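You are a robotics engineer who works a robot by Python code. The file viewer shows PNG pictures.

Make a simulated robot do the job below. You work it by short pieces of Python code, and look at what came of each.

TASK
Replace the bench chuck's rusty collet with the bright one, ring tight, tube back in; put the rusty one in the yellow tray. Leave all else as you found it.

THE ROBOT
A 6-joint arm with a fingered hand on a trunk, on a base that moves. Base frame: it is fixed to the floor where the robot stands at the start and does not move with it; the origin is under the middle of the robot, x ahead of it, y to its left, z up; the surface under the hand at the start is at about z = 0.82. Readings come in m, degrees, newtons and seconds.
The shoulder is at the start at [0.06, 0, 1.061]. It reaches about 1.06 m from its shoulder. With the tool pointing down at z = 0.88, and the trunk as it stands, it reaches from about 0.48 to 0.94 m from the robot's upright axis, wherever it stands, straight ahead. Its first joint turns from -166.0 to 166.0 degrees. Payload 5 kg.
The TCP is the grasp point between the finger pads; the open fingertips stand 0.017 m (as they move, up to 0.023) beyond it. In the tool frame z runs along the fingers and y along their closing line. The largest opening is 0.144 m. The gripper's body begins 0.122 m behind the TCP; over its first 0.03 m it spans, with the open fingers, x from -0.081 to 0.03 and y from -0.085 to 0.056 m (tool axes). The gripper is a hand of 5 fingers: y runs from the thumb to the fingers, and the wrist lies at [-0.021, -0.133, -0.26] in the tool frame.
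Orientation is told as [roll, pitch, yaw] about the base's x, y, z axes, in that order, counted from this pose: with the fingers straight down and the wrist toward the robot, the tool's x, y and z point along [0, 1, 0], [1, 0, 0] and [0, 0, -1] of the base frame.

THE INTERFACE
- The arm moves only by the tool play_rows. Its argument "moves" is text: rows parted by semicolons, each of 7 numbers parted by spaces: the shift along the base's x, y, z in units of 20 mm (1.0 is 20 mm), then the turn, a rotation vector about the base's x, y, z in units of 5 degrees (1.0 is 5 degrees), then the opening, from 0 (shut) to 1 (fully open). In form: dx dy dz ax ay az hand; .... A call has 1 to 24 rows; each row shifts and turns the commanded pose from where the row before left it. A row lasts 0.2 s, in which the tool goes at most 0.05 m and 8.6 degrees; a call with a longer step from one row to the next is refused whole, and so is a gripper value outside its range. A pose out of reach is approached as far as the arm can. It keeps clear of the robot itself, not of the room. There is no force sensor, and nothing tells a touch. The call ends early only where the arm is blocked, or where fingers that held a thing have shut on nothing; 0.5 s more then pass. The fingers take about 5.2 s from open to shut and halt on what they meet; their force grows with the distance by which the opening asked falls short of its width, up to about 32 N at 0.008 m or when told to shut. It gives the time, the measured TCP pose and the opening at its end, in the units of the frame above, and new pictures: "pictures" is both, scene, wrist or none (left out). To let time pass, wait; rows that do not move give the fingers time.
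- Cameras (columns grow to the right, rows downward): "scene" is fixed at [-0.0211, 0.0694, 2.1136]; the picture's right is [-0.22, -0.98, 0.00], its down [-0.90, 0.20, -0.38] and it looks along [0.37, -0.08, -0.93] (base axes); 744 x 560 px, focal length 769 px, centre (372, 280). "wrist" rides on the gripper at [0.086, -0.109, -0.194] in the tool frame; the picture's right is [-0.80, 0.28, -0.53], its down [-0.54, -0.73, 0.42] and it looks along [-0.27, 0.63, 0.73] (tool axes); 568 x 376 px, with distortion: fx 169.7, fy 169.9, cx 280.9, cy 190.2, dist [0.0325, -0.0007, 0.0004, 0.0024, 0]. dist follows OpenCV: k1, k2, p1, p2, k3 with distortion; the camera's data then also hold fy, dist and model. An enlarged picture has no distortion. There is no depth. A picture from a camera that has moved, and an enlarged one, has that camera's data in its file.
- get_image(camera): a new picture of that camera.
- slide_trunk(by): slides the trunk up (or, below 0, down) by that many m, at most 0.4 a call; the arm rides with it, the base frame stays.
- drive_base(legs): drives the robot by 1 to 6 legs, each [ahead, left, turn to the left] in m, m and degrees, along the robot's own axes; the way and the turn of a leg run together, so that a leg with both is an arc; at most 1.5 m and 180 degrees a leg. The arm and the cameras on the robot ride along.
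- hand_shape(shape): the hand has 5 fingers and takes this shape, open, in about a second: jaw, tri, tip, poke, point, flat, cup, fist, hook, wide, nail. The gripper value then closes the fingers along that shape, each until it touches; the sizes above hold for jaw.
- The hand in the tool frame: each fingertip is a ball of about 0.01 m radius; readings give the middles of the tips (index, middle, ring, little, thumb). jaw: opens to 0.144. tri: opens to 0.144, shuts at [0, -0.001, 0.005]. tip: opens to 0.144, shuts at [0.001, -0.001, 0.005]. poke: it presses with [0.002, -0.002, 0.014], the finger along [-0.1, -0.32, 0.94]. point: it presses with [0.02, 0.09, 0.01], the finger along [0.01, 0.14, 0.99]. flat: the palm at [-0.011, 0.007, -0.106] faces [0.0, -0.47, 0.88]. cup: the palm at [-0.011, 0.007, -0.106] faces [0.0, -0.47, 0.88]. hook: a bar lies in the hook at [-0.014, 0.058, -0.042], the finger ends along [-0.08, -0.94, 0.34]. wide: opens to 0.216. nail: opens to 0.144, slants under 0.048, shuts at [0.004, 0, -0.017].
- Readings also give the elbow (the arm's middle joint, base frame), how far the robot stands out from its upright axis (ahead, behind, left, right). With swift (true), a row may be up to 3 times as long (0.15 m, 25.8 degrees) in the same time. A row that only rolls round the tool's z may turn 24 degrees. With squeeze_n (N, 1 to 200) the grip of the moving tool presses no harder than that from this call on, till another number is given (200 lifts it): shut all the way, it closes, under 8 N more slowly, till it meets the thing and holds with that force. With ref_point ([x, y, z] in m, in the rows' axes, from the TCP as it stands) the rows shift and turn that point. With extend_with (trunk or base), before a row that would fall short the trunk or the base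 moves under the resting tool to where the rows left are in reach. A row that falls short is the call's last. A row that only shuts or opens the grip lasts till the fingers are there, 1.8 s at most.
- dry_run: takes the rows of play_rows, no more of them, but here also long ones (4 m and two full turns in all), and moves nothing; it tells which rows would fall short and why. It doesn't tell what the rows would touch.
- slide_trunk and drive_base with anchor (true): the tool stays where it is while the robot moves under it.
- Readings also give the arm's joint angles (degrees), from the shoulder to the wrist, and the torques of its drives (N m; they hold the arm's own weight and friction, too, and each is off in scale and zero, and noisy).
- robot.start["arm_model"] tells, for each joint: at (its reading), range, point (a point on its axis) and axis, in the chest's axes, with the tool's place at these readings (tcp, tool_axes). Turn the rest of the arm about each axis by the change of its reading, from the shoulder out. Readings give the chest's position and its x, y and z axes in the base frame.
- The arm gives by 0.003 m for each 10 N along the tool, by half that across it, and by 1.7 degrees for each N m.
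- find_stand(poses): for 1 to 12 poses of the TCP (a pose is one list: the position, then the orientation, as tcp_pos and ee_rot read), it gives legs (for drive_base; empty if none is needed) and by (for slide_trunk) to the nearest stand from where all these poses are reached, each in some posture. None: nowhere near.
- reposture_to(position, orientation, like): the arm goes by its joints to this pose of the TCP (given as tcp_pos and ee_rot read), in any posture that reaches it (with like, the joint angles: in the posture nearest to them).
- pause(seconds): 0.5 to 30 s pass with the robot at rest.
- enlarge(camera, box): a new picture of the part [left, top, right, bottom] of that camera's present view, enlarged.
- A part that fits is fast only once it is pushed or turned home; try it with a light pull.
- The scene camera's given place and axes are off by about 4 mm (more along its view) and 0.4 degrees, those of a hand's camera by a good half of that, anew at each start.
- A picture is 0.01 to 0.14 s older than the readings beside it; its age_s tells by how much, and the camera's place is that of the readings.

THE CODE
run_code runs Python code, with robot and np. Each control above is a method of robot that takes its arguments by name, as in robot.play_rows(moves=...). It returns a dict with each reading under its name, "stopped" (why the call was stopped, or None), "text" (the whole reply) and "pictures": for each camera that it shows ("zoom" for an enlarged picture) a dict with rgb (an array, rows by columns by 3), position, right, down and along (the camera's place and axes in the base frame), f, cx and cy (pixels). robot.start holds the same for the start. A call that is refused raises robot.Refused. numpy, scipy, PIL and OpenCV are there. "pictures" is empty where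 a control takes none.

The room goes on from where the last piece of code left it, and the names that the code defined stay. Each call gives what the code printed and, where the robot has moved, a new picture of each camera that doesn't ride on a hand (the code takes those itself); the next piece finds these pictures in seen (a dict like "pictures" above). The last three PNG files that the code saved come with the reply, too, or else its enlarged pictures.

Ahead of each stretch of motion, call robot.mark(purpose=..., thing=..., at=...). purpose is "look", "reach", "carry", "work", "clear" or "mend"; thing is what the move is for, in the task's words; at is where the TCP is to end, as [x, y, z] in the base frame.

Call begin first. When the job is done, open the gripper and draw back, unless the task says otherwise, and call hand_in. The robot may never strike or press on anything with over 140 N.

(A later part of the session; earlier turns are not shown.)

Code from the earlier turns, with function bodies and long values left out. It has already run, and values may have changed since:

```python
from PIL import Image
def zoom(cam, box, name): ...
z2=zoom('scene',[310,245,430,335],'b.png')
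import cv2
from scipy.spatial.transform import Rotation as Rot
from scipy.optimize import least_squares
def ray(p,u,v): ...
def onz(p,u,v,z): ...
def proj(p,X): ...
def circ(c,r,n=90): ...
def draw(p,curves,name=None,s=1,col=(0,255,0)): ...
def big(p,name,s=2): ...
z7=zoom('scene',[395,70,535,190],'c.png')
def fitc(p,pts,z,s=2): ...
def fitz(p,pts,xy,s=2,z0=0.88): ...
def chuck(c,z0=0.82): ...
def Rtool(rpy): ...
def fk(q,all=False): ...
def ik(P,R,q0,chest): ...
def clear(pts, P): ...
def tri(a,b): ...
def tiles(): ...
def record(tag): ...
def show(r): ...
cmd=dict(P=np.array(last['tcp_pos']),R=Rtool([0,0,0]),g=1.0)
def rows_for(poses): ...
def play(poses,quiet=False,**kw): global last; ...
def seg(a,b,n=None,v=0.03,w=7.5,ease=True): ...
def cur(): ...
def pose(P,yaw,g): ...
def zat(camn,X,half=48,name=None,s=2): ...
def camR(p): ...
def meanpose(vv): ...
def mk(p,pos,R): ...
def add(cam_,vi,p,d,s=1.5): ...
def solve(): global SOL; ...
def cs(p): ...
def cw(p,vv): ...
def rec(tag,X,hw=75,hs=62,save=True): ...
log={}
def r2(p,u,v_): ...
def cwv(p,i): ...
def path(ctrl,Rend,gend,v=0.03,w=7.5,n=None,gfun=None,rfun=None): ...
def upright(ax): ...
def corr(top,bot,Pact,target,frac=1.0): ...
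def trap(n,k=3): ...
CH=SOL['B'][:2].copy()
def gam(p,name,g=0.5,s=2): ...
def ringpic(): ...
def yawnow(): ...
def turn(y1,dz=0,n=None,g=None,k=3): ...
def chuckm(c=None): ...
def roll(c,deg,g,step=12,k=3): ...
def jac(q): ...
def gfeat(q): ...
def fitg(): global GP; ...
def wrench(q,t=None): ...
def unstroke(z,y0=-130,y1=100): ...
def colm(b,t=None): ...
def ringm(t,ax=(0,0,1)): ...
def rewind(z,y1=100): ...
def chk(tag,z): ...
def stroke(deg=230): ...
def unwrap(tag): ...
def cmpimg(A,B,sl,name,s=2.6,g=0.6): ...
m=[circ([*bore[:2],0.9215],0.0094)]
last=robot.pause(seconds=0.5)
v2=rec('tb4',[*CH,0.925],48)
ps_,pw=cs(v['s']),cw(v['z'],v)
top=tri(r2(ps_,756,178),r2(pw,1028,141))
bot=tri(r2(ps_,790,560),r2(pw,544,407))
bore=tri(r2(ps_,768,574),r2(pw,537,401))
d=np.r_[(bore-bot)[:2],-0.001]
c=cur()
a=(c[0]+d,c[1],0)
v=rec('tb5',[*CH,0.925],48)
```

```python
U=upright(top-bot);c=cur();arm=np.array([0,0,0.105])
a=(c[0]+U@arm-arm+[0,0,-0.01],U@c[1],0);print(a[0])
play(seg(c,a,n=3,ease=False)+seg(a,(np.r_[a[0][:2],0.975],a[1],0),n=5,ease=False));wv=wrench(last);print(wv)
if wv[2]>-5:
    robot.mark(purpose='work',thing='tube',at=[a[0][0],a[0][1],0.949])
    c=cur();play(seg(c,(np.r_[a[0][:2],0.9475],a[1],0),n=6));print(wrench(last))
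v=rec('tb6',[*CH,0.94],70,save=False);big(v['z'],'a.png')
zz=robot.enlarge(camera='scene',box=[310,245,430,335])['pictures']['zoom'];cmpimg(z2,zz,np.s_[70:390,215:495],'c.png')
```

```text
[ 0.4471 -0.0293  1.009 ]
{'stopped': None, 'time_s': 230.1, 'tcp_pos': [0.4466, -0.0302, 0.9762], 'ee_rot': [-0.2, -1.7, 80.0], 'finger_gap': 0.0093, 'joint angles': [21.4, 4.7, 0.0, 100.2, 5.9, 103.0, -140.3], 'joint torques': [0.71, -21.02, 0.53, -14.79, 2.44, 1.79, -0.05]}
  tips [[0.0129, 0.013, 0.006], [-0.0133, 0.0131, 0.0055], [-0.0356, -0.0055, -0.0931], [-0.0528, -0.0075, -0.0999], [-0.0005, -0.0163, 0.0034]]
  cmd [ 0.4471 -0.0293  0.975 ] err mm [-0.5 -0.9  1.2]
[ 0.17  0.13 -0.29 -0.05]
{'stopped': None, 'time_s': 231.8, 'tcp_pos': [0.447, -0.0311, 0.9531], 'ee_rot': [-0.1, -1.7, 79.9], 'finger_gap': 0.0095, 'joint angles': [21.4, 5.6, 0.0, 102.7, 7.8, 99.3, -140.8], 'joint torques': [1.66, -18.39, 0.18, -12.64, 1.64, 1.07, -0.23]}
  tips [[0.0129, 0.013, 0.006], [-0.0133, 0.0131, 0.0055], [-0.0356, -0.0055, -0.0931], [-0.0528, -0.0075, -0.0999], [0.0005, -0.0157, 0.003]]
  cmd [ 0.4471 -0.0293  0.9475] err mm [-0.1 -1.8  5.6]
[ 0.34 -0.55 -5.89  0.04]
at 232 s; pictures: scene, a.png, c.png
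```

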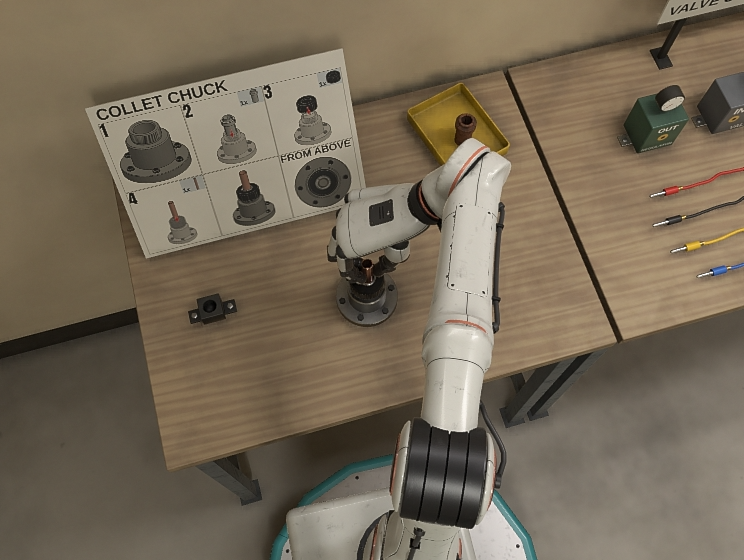

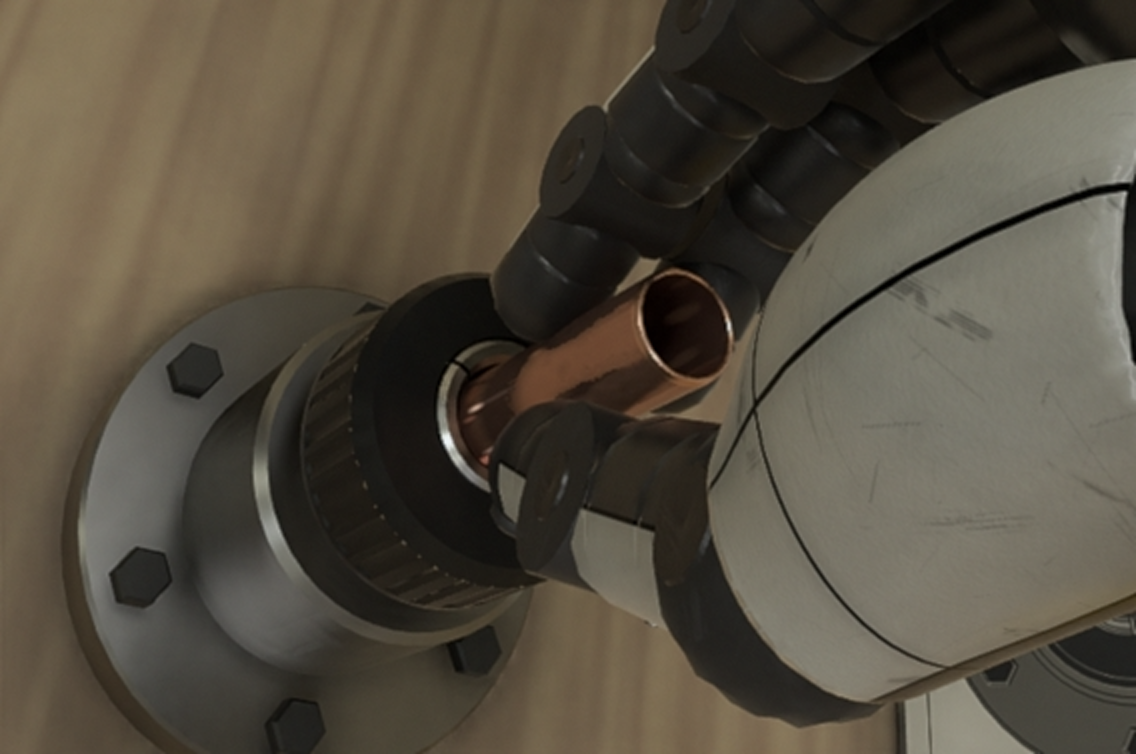

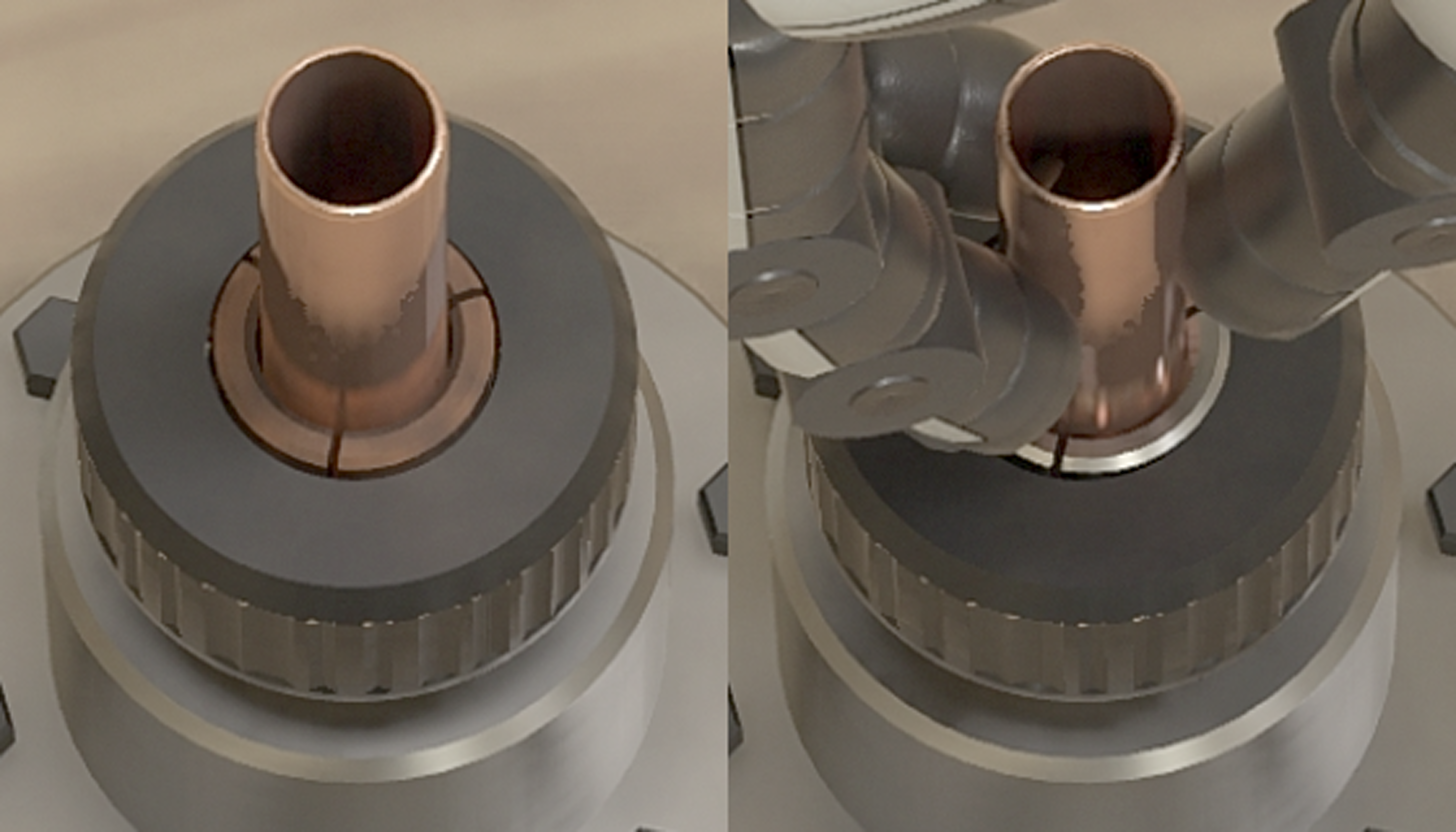

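```python
def refine(vv,bolts):
    p=cw(vv['z'],vv);B=SOL['B']
    X=np.array([B[:3]+B[3]*np.array([np.cos(np.radians(a+B[4])),np.sin(np.radians(a+B[4])),0]) for a in bolts]);uv=(np.array(list(bolts.values()))+.5)/2-.5
    R=camR(p)
    f=lambda x:np.r_[(proj(mk(p,p['position']+x[:3]*1e-3,Rot.from_rotvec(np.radians(x[3:])).as_matrix()@R),X)-uv).ravel()/0.4,x[:3]/1.0,x[3:]/0.1]
    x=least_squares(f,np.zeros(6)).x;return mk(p,p['position']+x[:3]*1e-3,Rot.from_rotvec(np.radians(x[3:])).as_matrix()@R)
pa=refine(log['tubegrip'],{155:(220,357),215:(169,548),275:(311,688)})
pb=refine(log['tb6'],{155:(195,369),215:(142,576),275:(297,726)})
print(tri(ray(cs(z2),215+351/2.6,70+130/2.6),r2(pa,662,336)),tri(ray(cs(z2),215+(1090-728)/2.6,70+127/2.6),r2(pb,685,325)))
```

```text
[ 0.4475 -0.027   0.9755] [ 0.4472 -0.028   0.9757]
at 232 s; pictures: none, as the robot has not moved
```

```python
def tz_(name):
    zz=robot.enlarge(camera='scene',box=[310,245,430,335])['pictures']['zoom'];cmpimg(z2,zz,np.s_[70:290,255:455],name);return zz
c=cur();play(seg(c,(np.r_[c[0][:2],0.944],c[1],0),n=2,ease=False));print(wrench(last));za=tz_('a.png')
c=cur();play(seg(c,(np.r_[c[0][:2],0.9535],c[1],0),n=3,ease=False));print(wrench(last));zb=tz_('b.png')
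```

```text
{'stopped': None, 'time_s': 232.4, 'tcp_pos': [0.4466, -0.0307, 0.9526], 'ee_rot': [-0.2, -1.7, 79.9], 'finger_gap': 0.0097, 'joint angles': [21.4, 5.5, 0.0, 102.9, 8.0, 99.1, -140.8], 'joint torques': [0.91, -15.53, 0.36, -10.61, 0.88, 0.12, -0.31]}
  tips [[0.0128, 0.0124, 0.0052], [-0.0133, 0.0131, 0.0055], [-0.0356, -0.0055, -0.0931], [-0.0528, -0.0075, -0.0999], [-0.0002, -0.0158, 0.0039]]
  cmd [ 0.4471 -0.0293  0.944 ] err mm [-0.5 -1.4  8.6]
[  1.58  -0.21 -13.13  -0.03]
{'stopped': None, 'time_s': 233.4, 'tcp_pos': [0.4475, -0.0306, 0.9563], 'ee_rot': [-0.1, -1.6, 80.1], 'finger_gap': 0.0097, 'joint angles': [21.4, 5.3, 0.0, 102.3, 7.4, 99.9, -140.7], 'joint torques': [1.41, -20.81, 0.58, -15.28, 2.18, 1.82, -0.03]}
  tips [[0.0128, 0.0124, 0.0052], [-0.0133, 0.0131, 0.0055], [-0.0356, -0.0055, -0.0931], [-0.0528, -0.0075, -0.0999], [0.0005, -0.0184, 0.0042]]
  cmd [ 0.4471 -0.0293  0.9535] err mm [ 0.4 -1.3  2.8]
[-0.47 -1.09  0.85 -0.05]
at 233 s; pictures: scene, a.png, b.png
```

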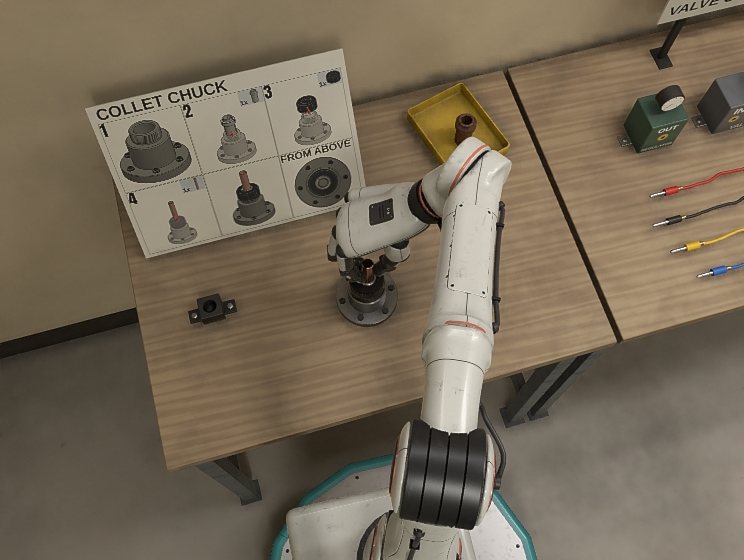

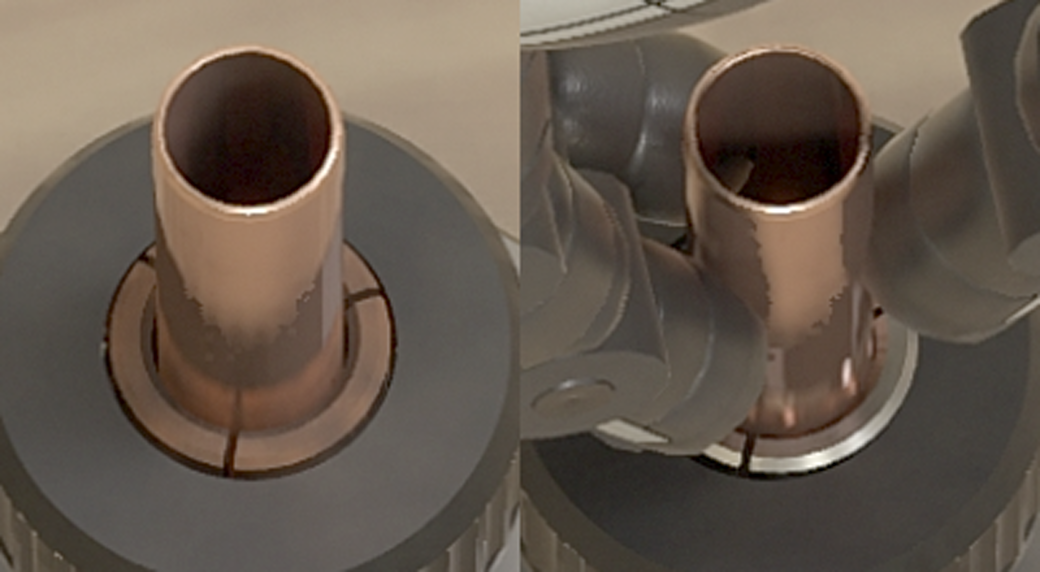

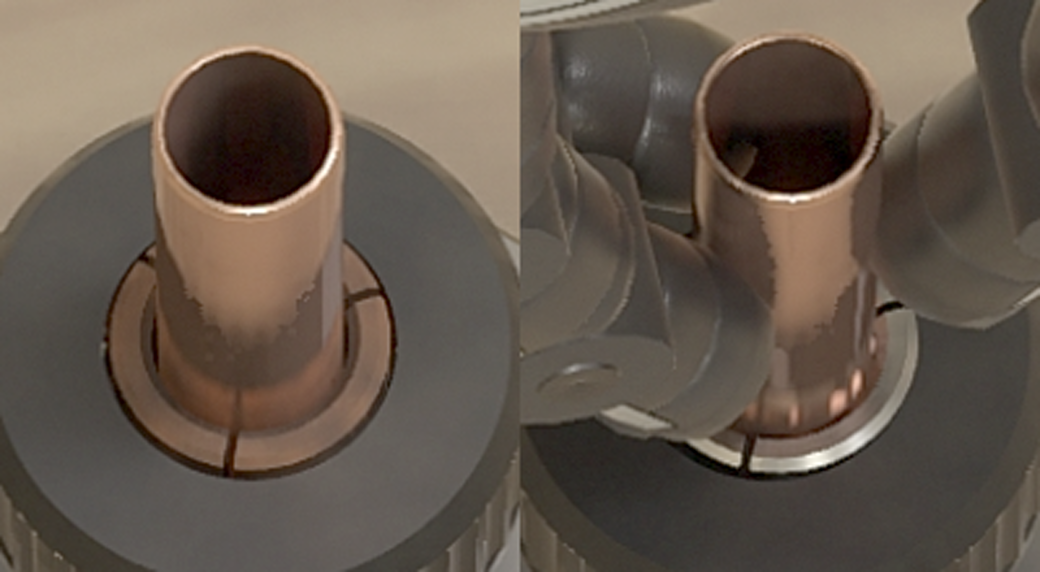

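```python
c=cur();play(seg(c,(np.r_[c[0][0]+0.0002,c[0][1]+0.001,0.945],c[1],0),n=3,ease=False));print(wrench(last))
robot.mark(purpose='clear',thing='tube',at=[0.42,-0.17,1.06])
c=cur();play([(np.r_[c[0][:2],0.949],c[1],0),(np.r_[c[0][:2],0.949],c[1],0.28)])
za=tz_('b.png');v=rec('tb7',[*CH,0.94],70,save=False);big(v['z'],'a.png')
```

```text
{'stopped': None, 'time_s': 234.2, 'tcp_pos': [0.4475, -0.0291, 0.952], 'ee_rot': [-0.2, -1.8, 79.9], 'finger_gap': 0.0098, 'joint angles': [21.3, 5.5, 0.0, 102.8, 8.0, 99.0, -140.6], 'joint torques': [0.47, -16.6, 0.43, -11.3, 1.34, 0.56, -0.2]}
  tips [[0.0128, 0.0124, 0.0052], [-0.0133, 0.0131, 0.0055], [-0.0356, -0.0055, -0.0931], [-0.0528, -0.0075, -0.0999], [0.0005, -0.0184, 0.0042]]
  cmd [ 0.4473 -0.0283  0.945 ] err mm [ 0.2 -0.8  7. ]
[  1.41   0.63 -10.82  -0.09]
{'stopped': None, 'time_s': 236.0, 'tcp_pos': [0.4468, -0.0282, 0.9508], 'ee_rot': [-0.1, -1.7, 80.0], 'finger_gap': 0.0418, 'joint angles': [21.2, 5.5, 0.0, 102.8, 7.9, 99.0, -140.6], 'joint torques': [1.11, -20.65, 0.41, -14.79, 2.32, 1.83, -0.12]}
  tips [[0.0124, 0.0297, 0.0061], [-0.0127, 0.0295, 0.0039], [-0.035, -0.0107, -0.0809], [-0.0511, -0.0118, -0.0895], [-0.0007, -0.0314, 0.0045]]
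  cmd [ 0.4473 -0.0283  0.949 ] err mm [-0.5  0.1  1.8]
at 236 s; pictures: scene, b.png, a.png
```

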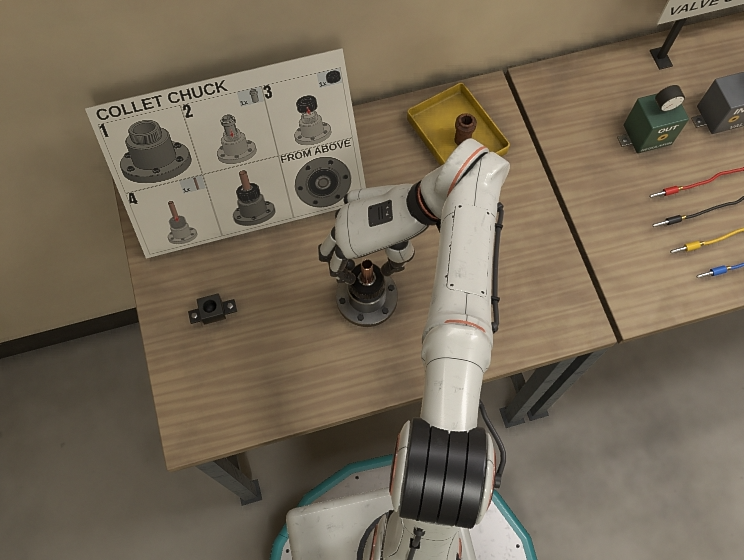

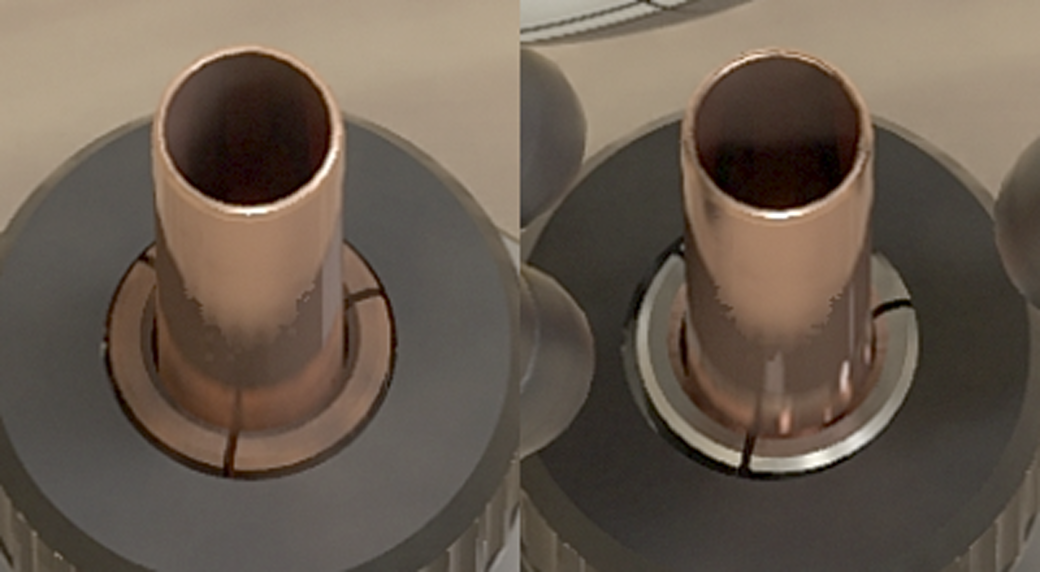

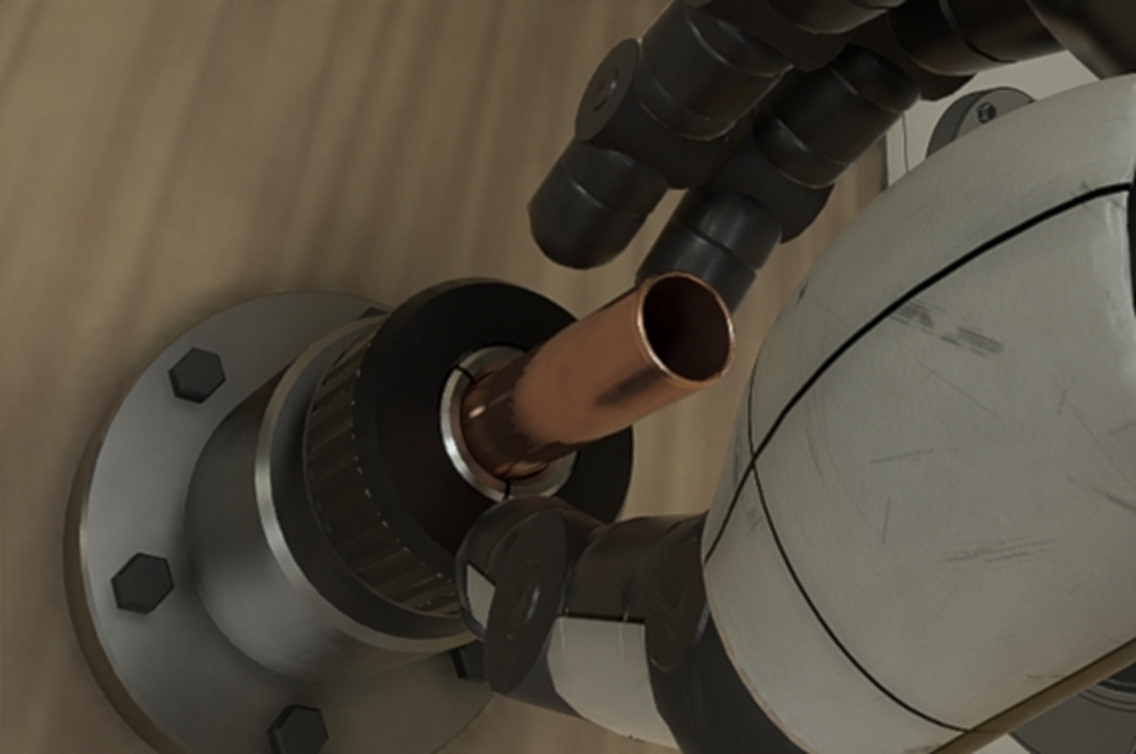

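```python
pc=refine(log['tb7'],{155:(198,374),215:(144,582),275:(300,732)})
print(tri(ray(cs(z2),255+(777-520)/2.6,70+133/2.6),r2(pc,686,329)))
def rewarp(p,ref):
    s=p['f']/ref['f'];M=np.array([[s,0,p['cx']-s*ref['cx']],[0,s,p['cy']-s*ref['cy']]]);return cv2.warpAffine(p['rgb'],M,(744,560),flags=cv2.INTER_CUBIC|cv2.WARP_INVERSE_MAP)
ims=[rewarp(p,z2)[60:270,285:420] for p in(z2,log['tubegrip']['s'],log['tubepull']['s'],za)]
im=cv2.resize((255*(np.hstack(ims)/255.)**0.6).astype(np.uint8),None,fx=2.8,fy=2.8,interpolation=cv2.INTER_CUBIC)
for k in range(4):
    for x in(313,387): cv2.line(im,(int((x-285+135*k)*2.8),0),(int((x-285+135*k)*2.8),260),(0,255,0),1)
cv2.line(im,(0,int(27.5*2.8)),(1600,int(27.5*2.8)),(0,255,0),1)
Image.fromarray(im).save('a.png')
```

```text
[ 0.4466 -0.0278  0.9754]
at 236 s; pictures: a.png
```

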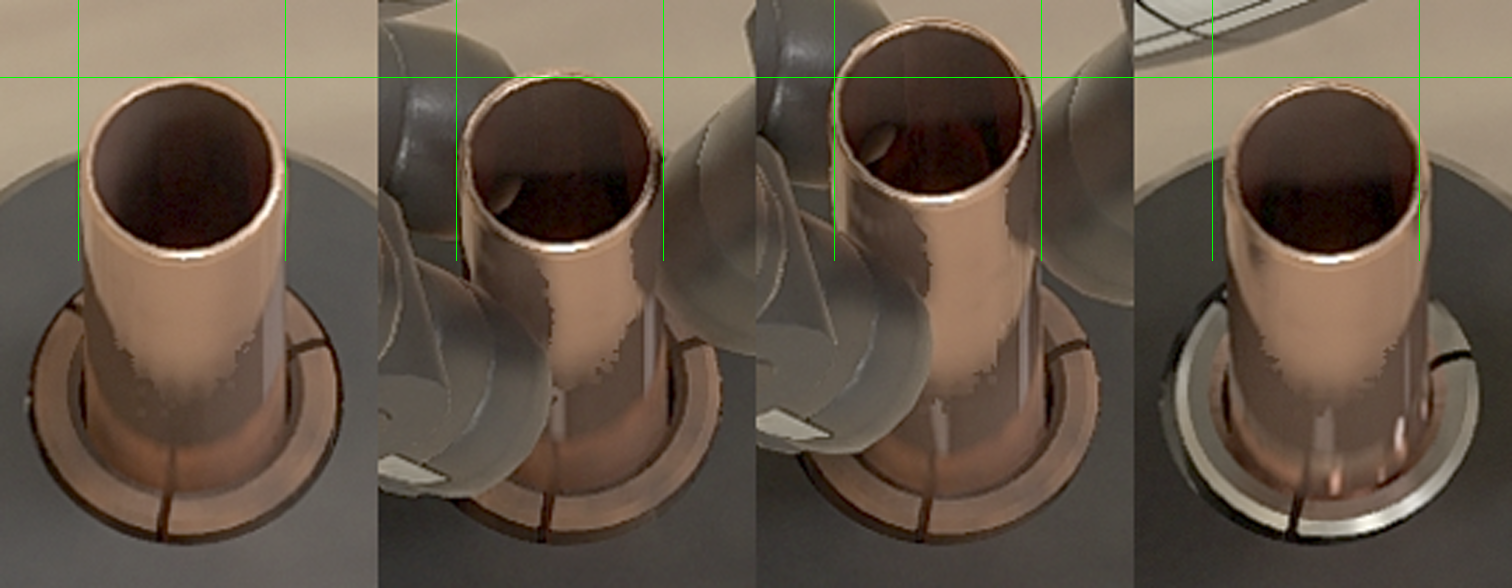

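```python
c=cmd['P'].copy()
play(path([[c[0],c[1],1.0],[c[0],c[1],1.07],[0.40,-0.17,1.08]],Rtool([0,0,55]),0.8,gfun=lambda y:min(1,y*1.1)))
zz=robot.enlarge(camera='scene',box=[310,245,430,335])['pictures']['zoom'];cmpimg(z2,zz,np.s_[60:520,150:560],'a.png',1.7,0.8)
zt=robot.enlarge(camera='scene',box=[395,70,535,190])['pictures']['zoom'];cmpimg(z7,zt,np.s_[30:550,80:620],'b.png',1.2,1)
```

```text
{'stopped': None, 'time_s': 239.5, 'tcp_pos': [0.4019, -0.1714, 1.083], 'ee_rot': [-0.2, 0.0, 54.6], 'finger_gap': 0.1144, 'joint angles': [40.5, -0.3, 0.0, 90.4, -0.6, 113.6, -131.6], 'joint torques': [0.98, -18.09, 0.37, -14.89, 2.41, 1.48, -0.06]}
  tips [[0.0121, 0.0678, 0.0067], [-0.0127, 0.0676, 0.0047], [-0.0347, -0.0098, -0.0782], [-0.0518, -0.0116, -0.0884], [0.0001, -0.0699, 0.0041]]
  cmd [ 0.4  -0.17  1.08] err mm [ 1.9 -1.4  3. ]
at 240 s; pictures: scene, a.png, b.png
```

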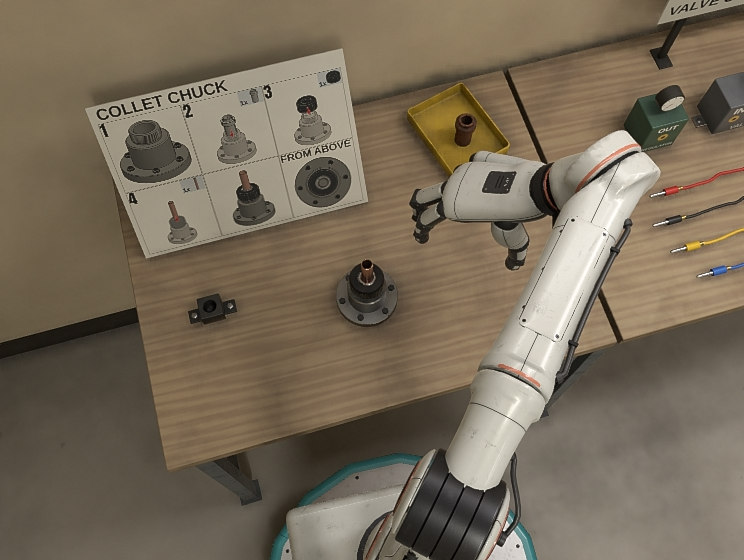

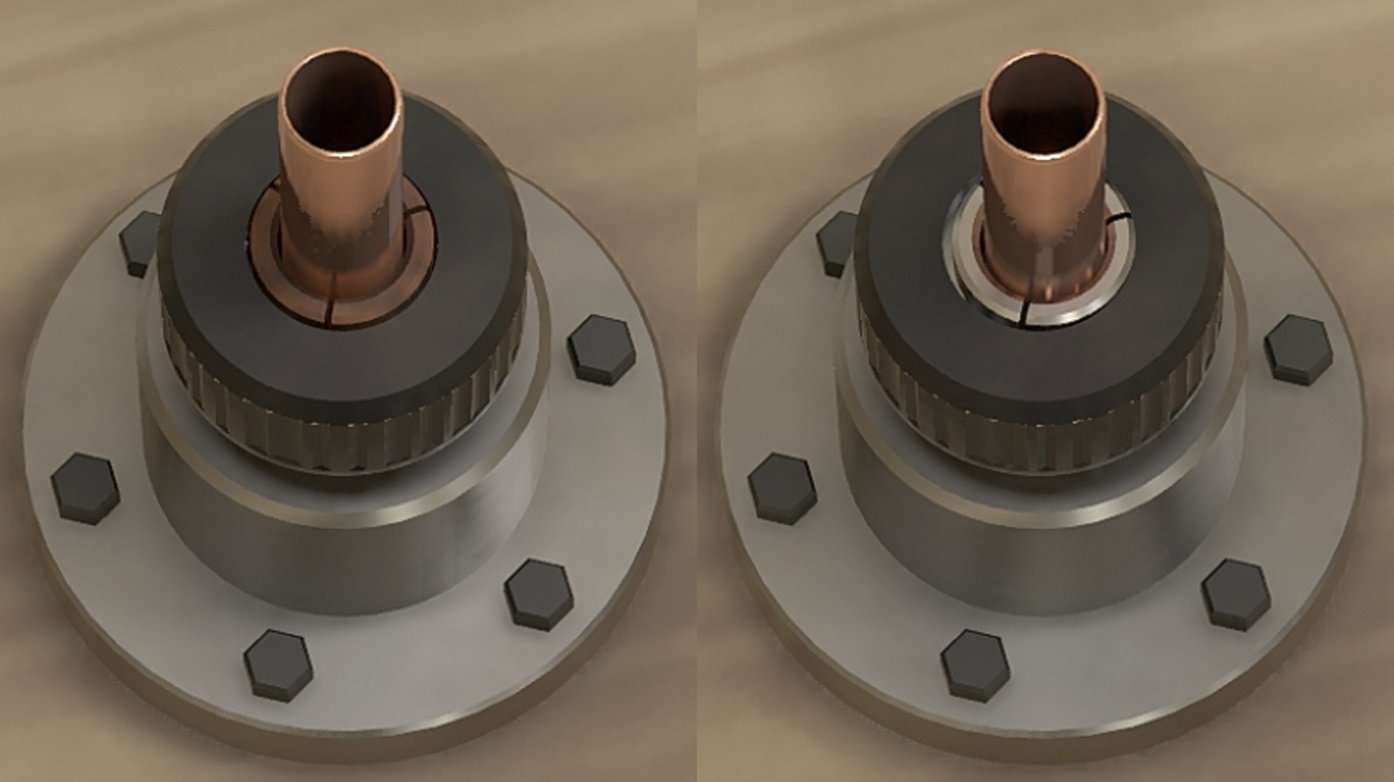

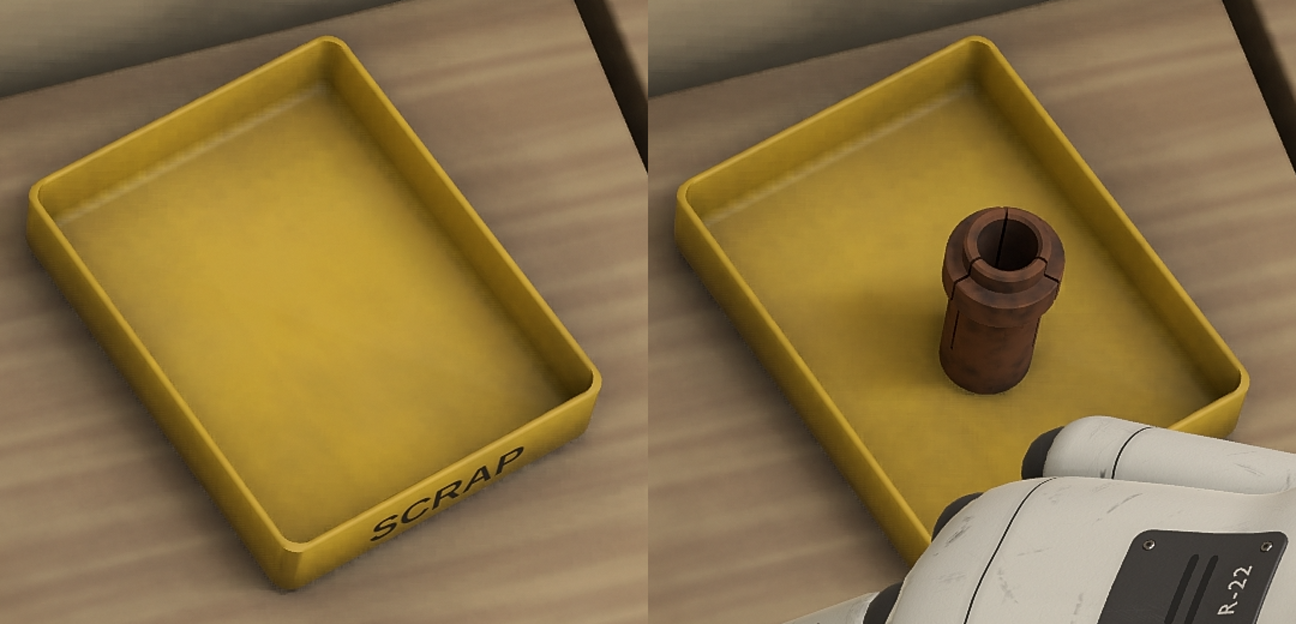

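Request:
hand_in()

```text
Handed in.
```

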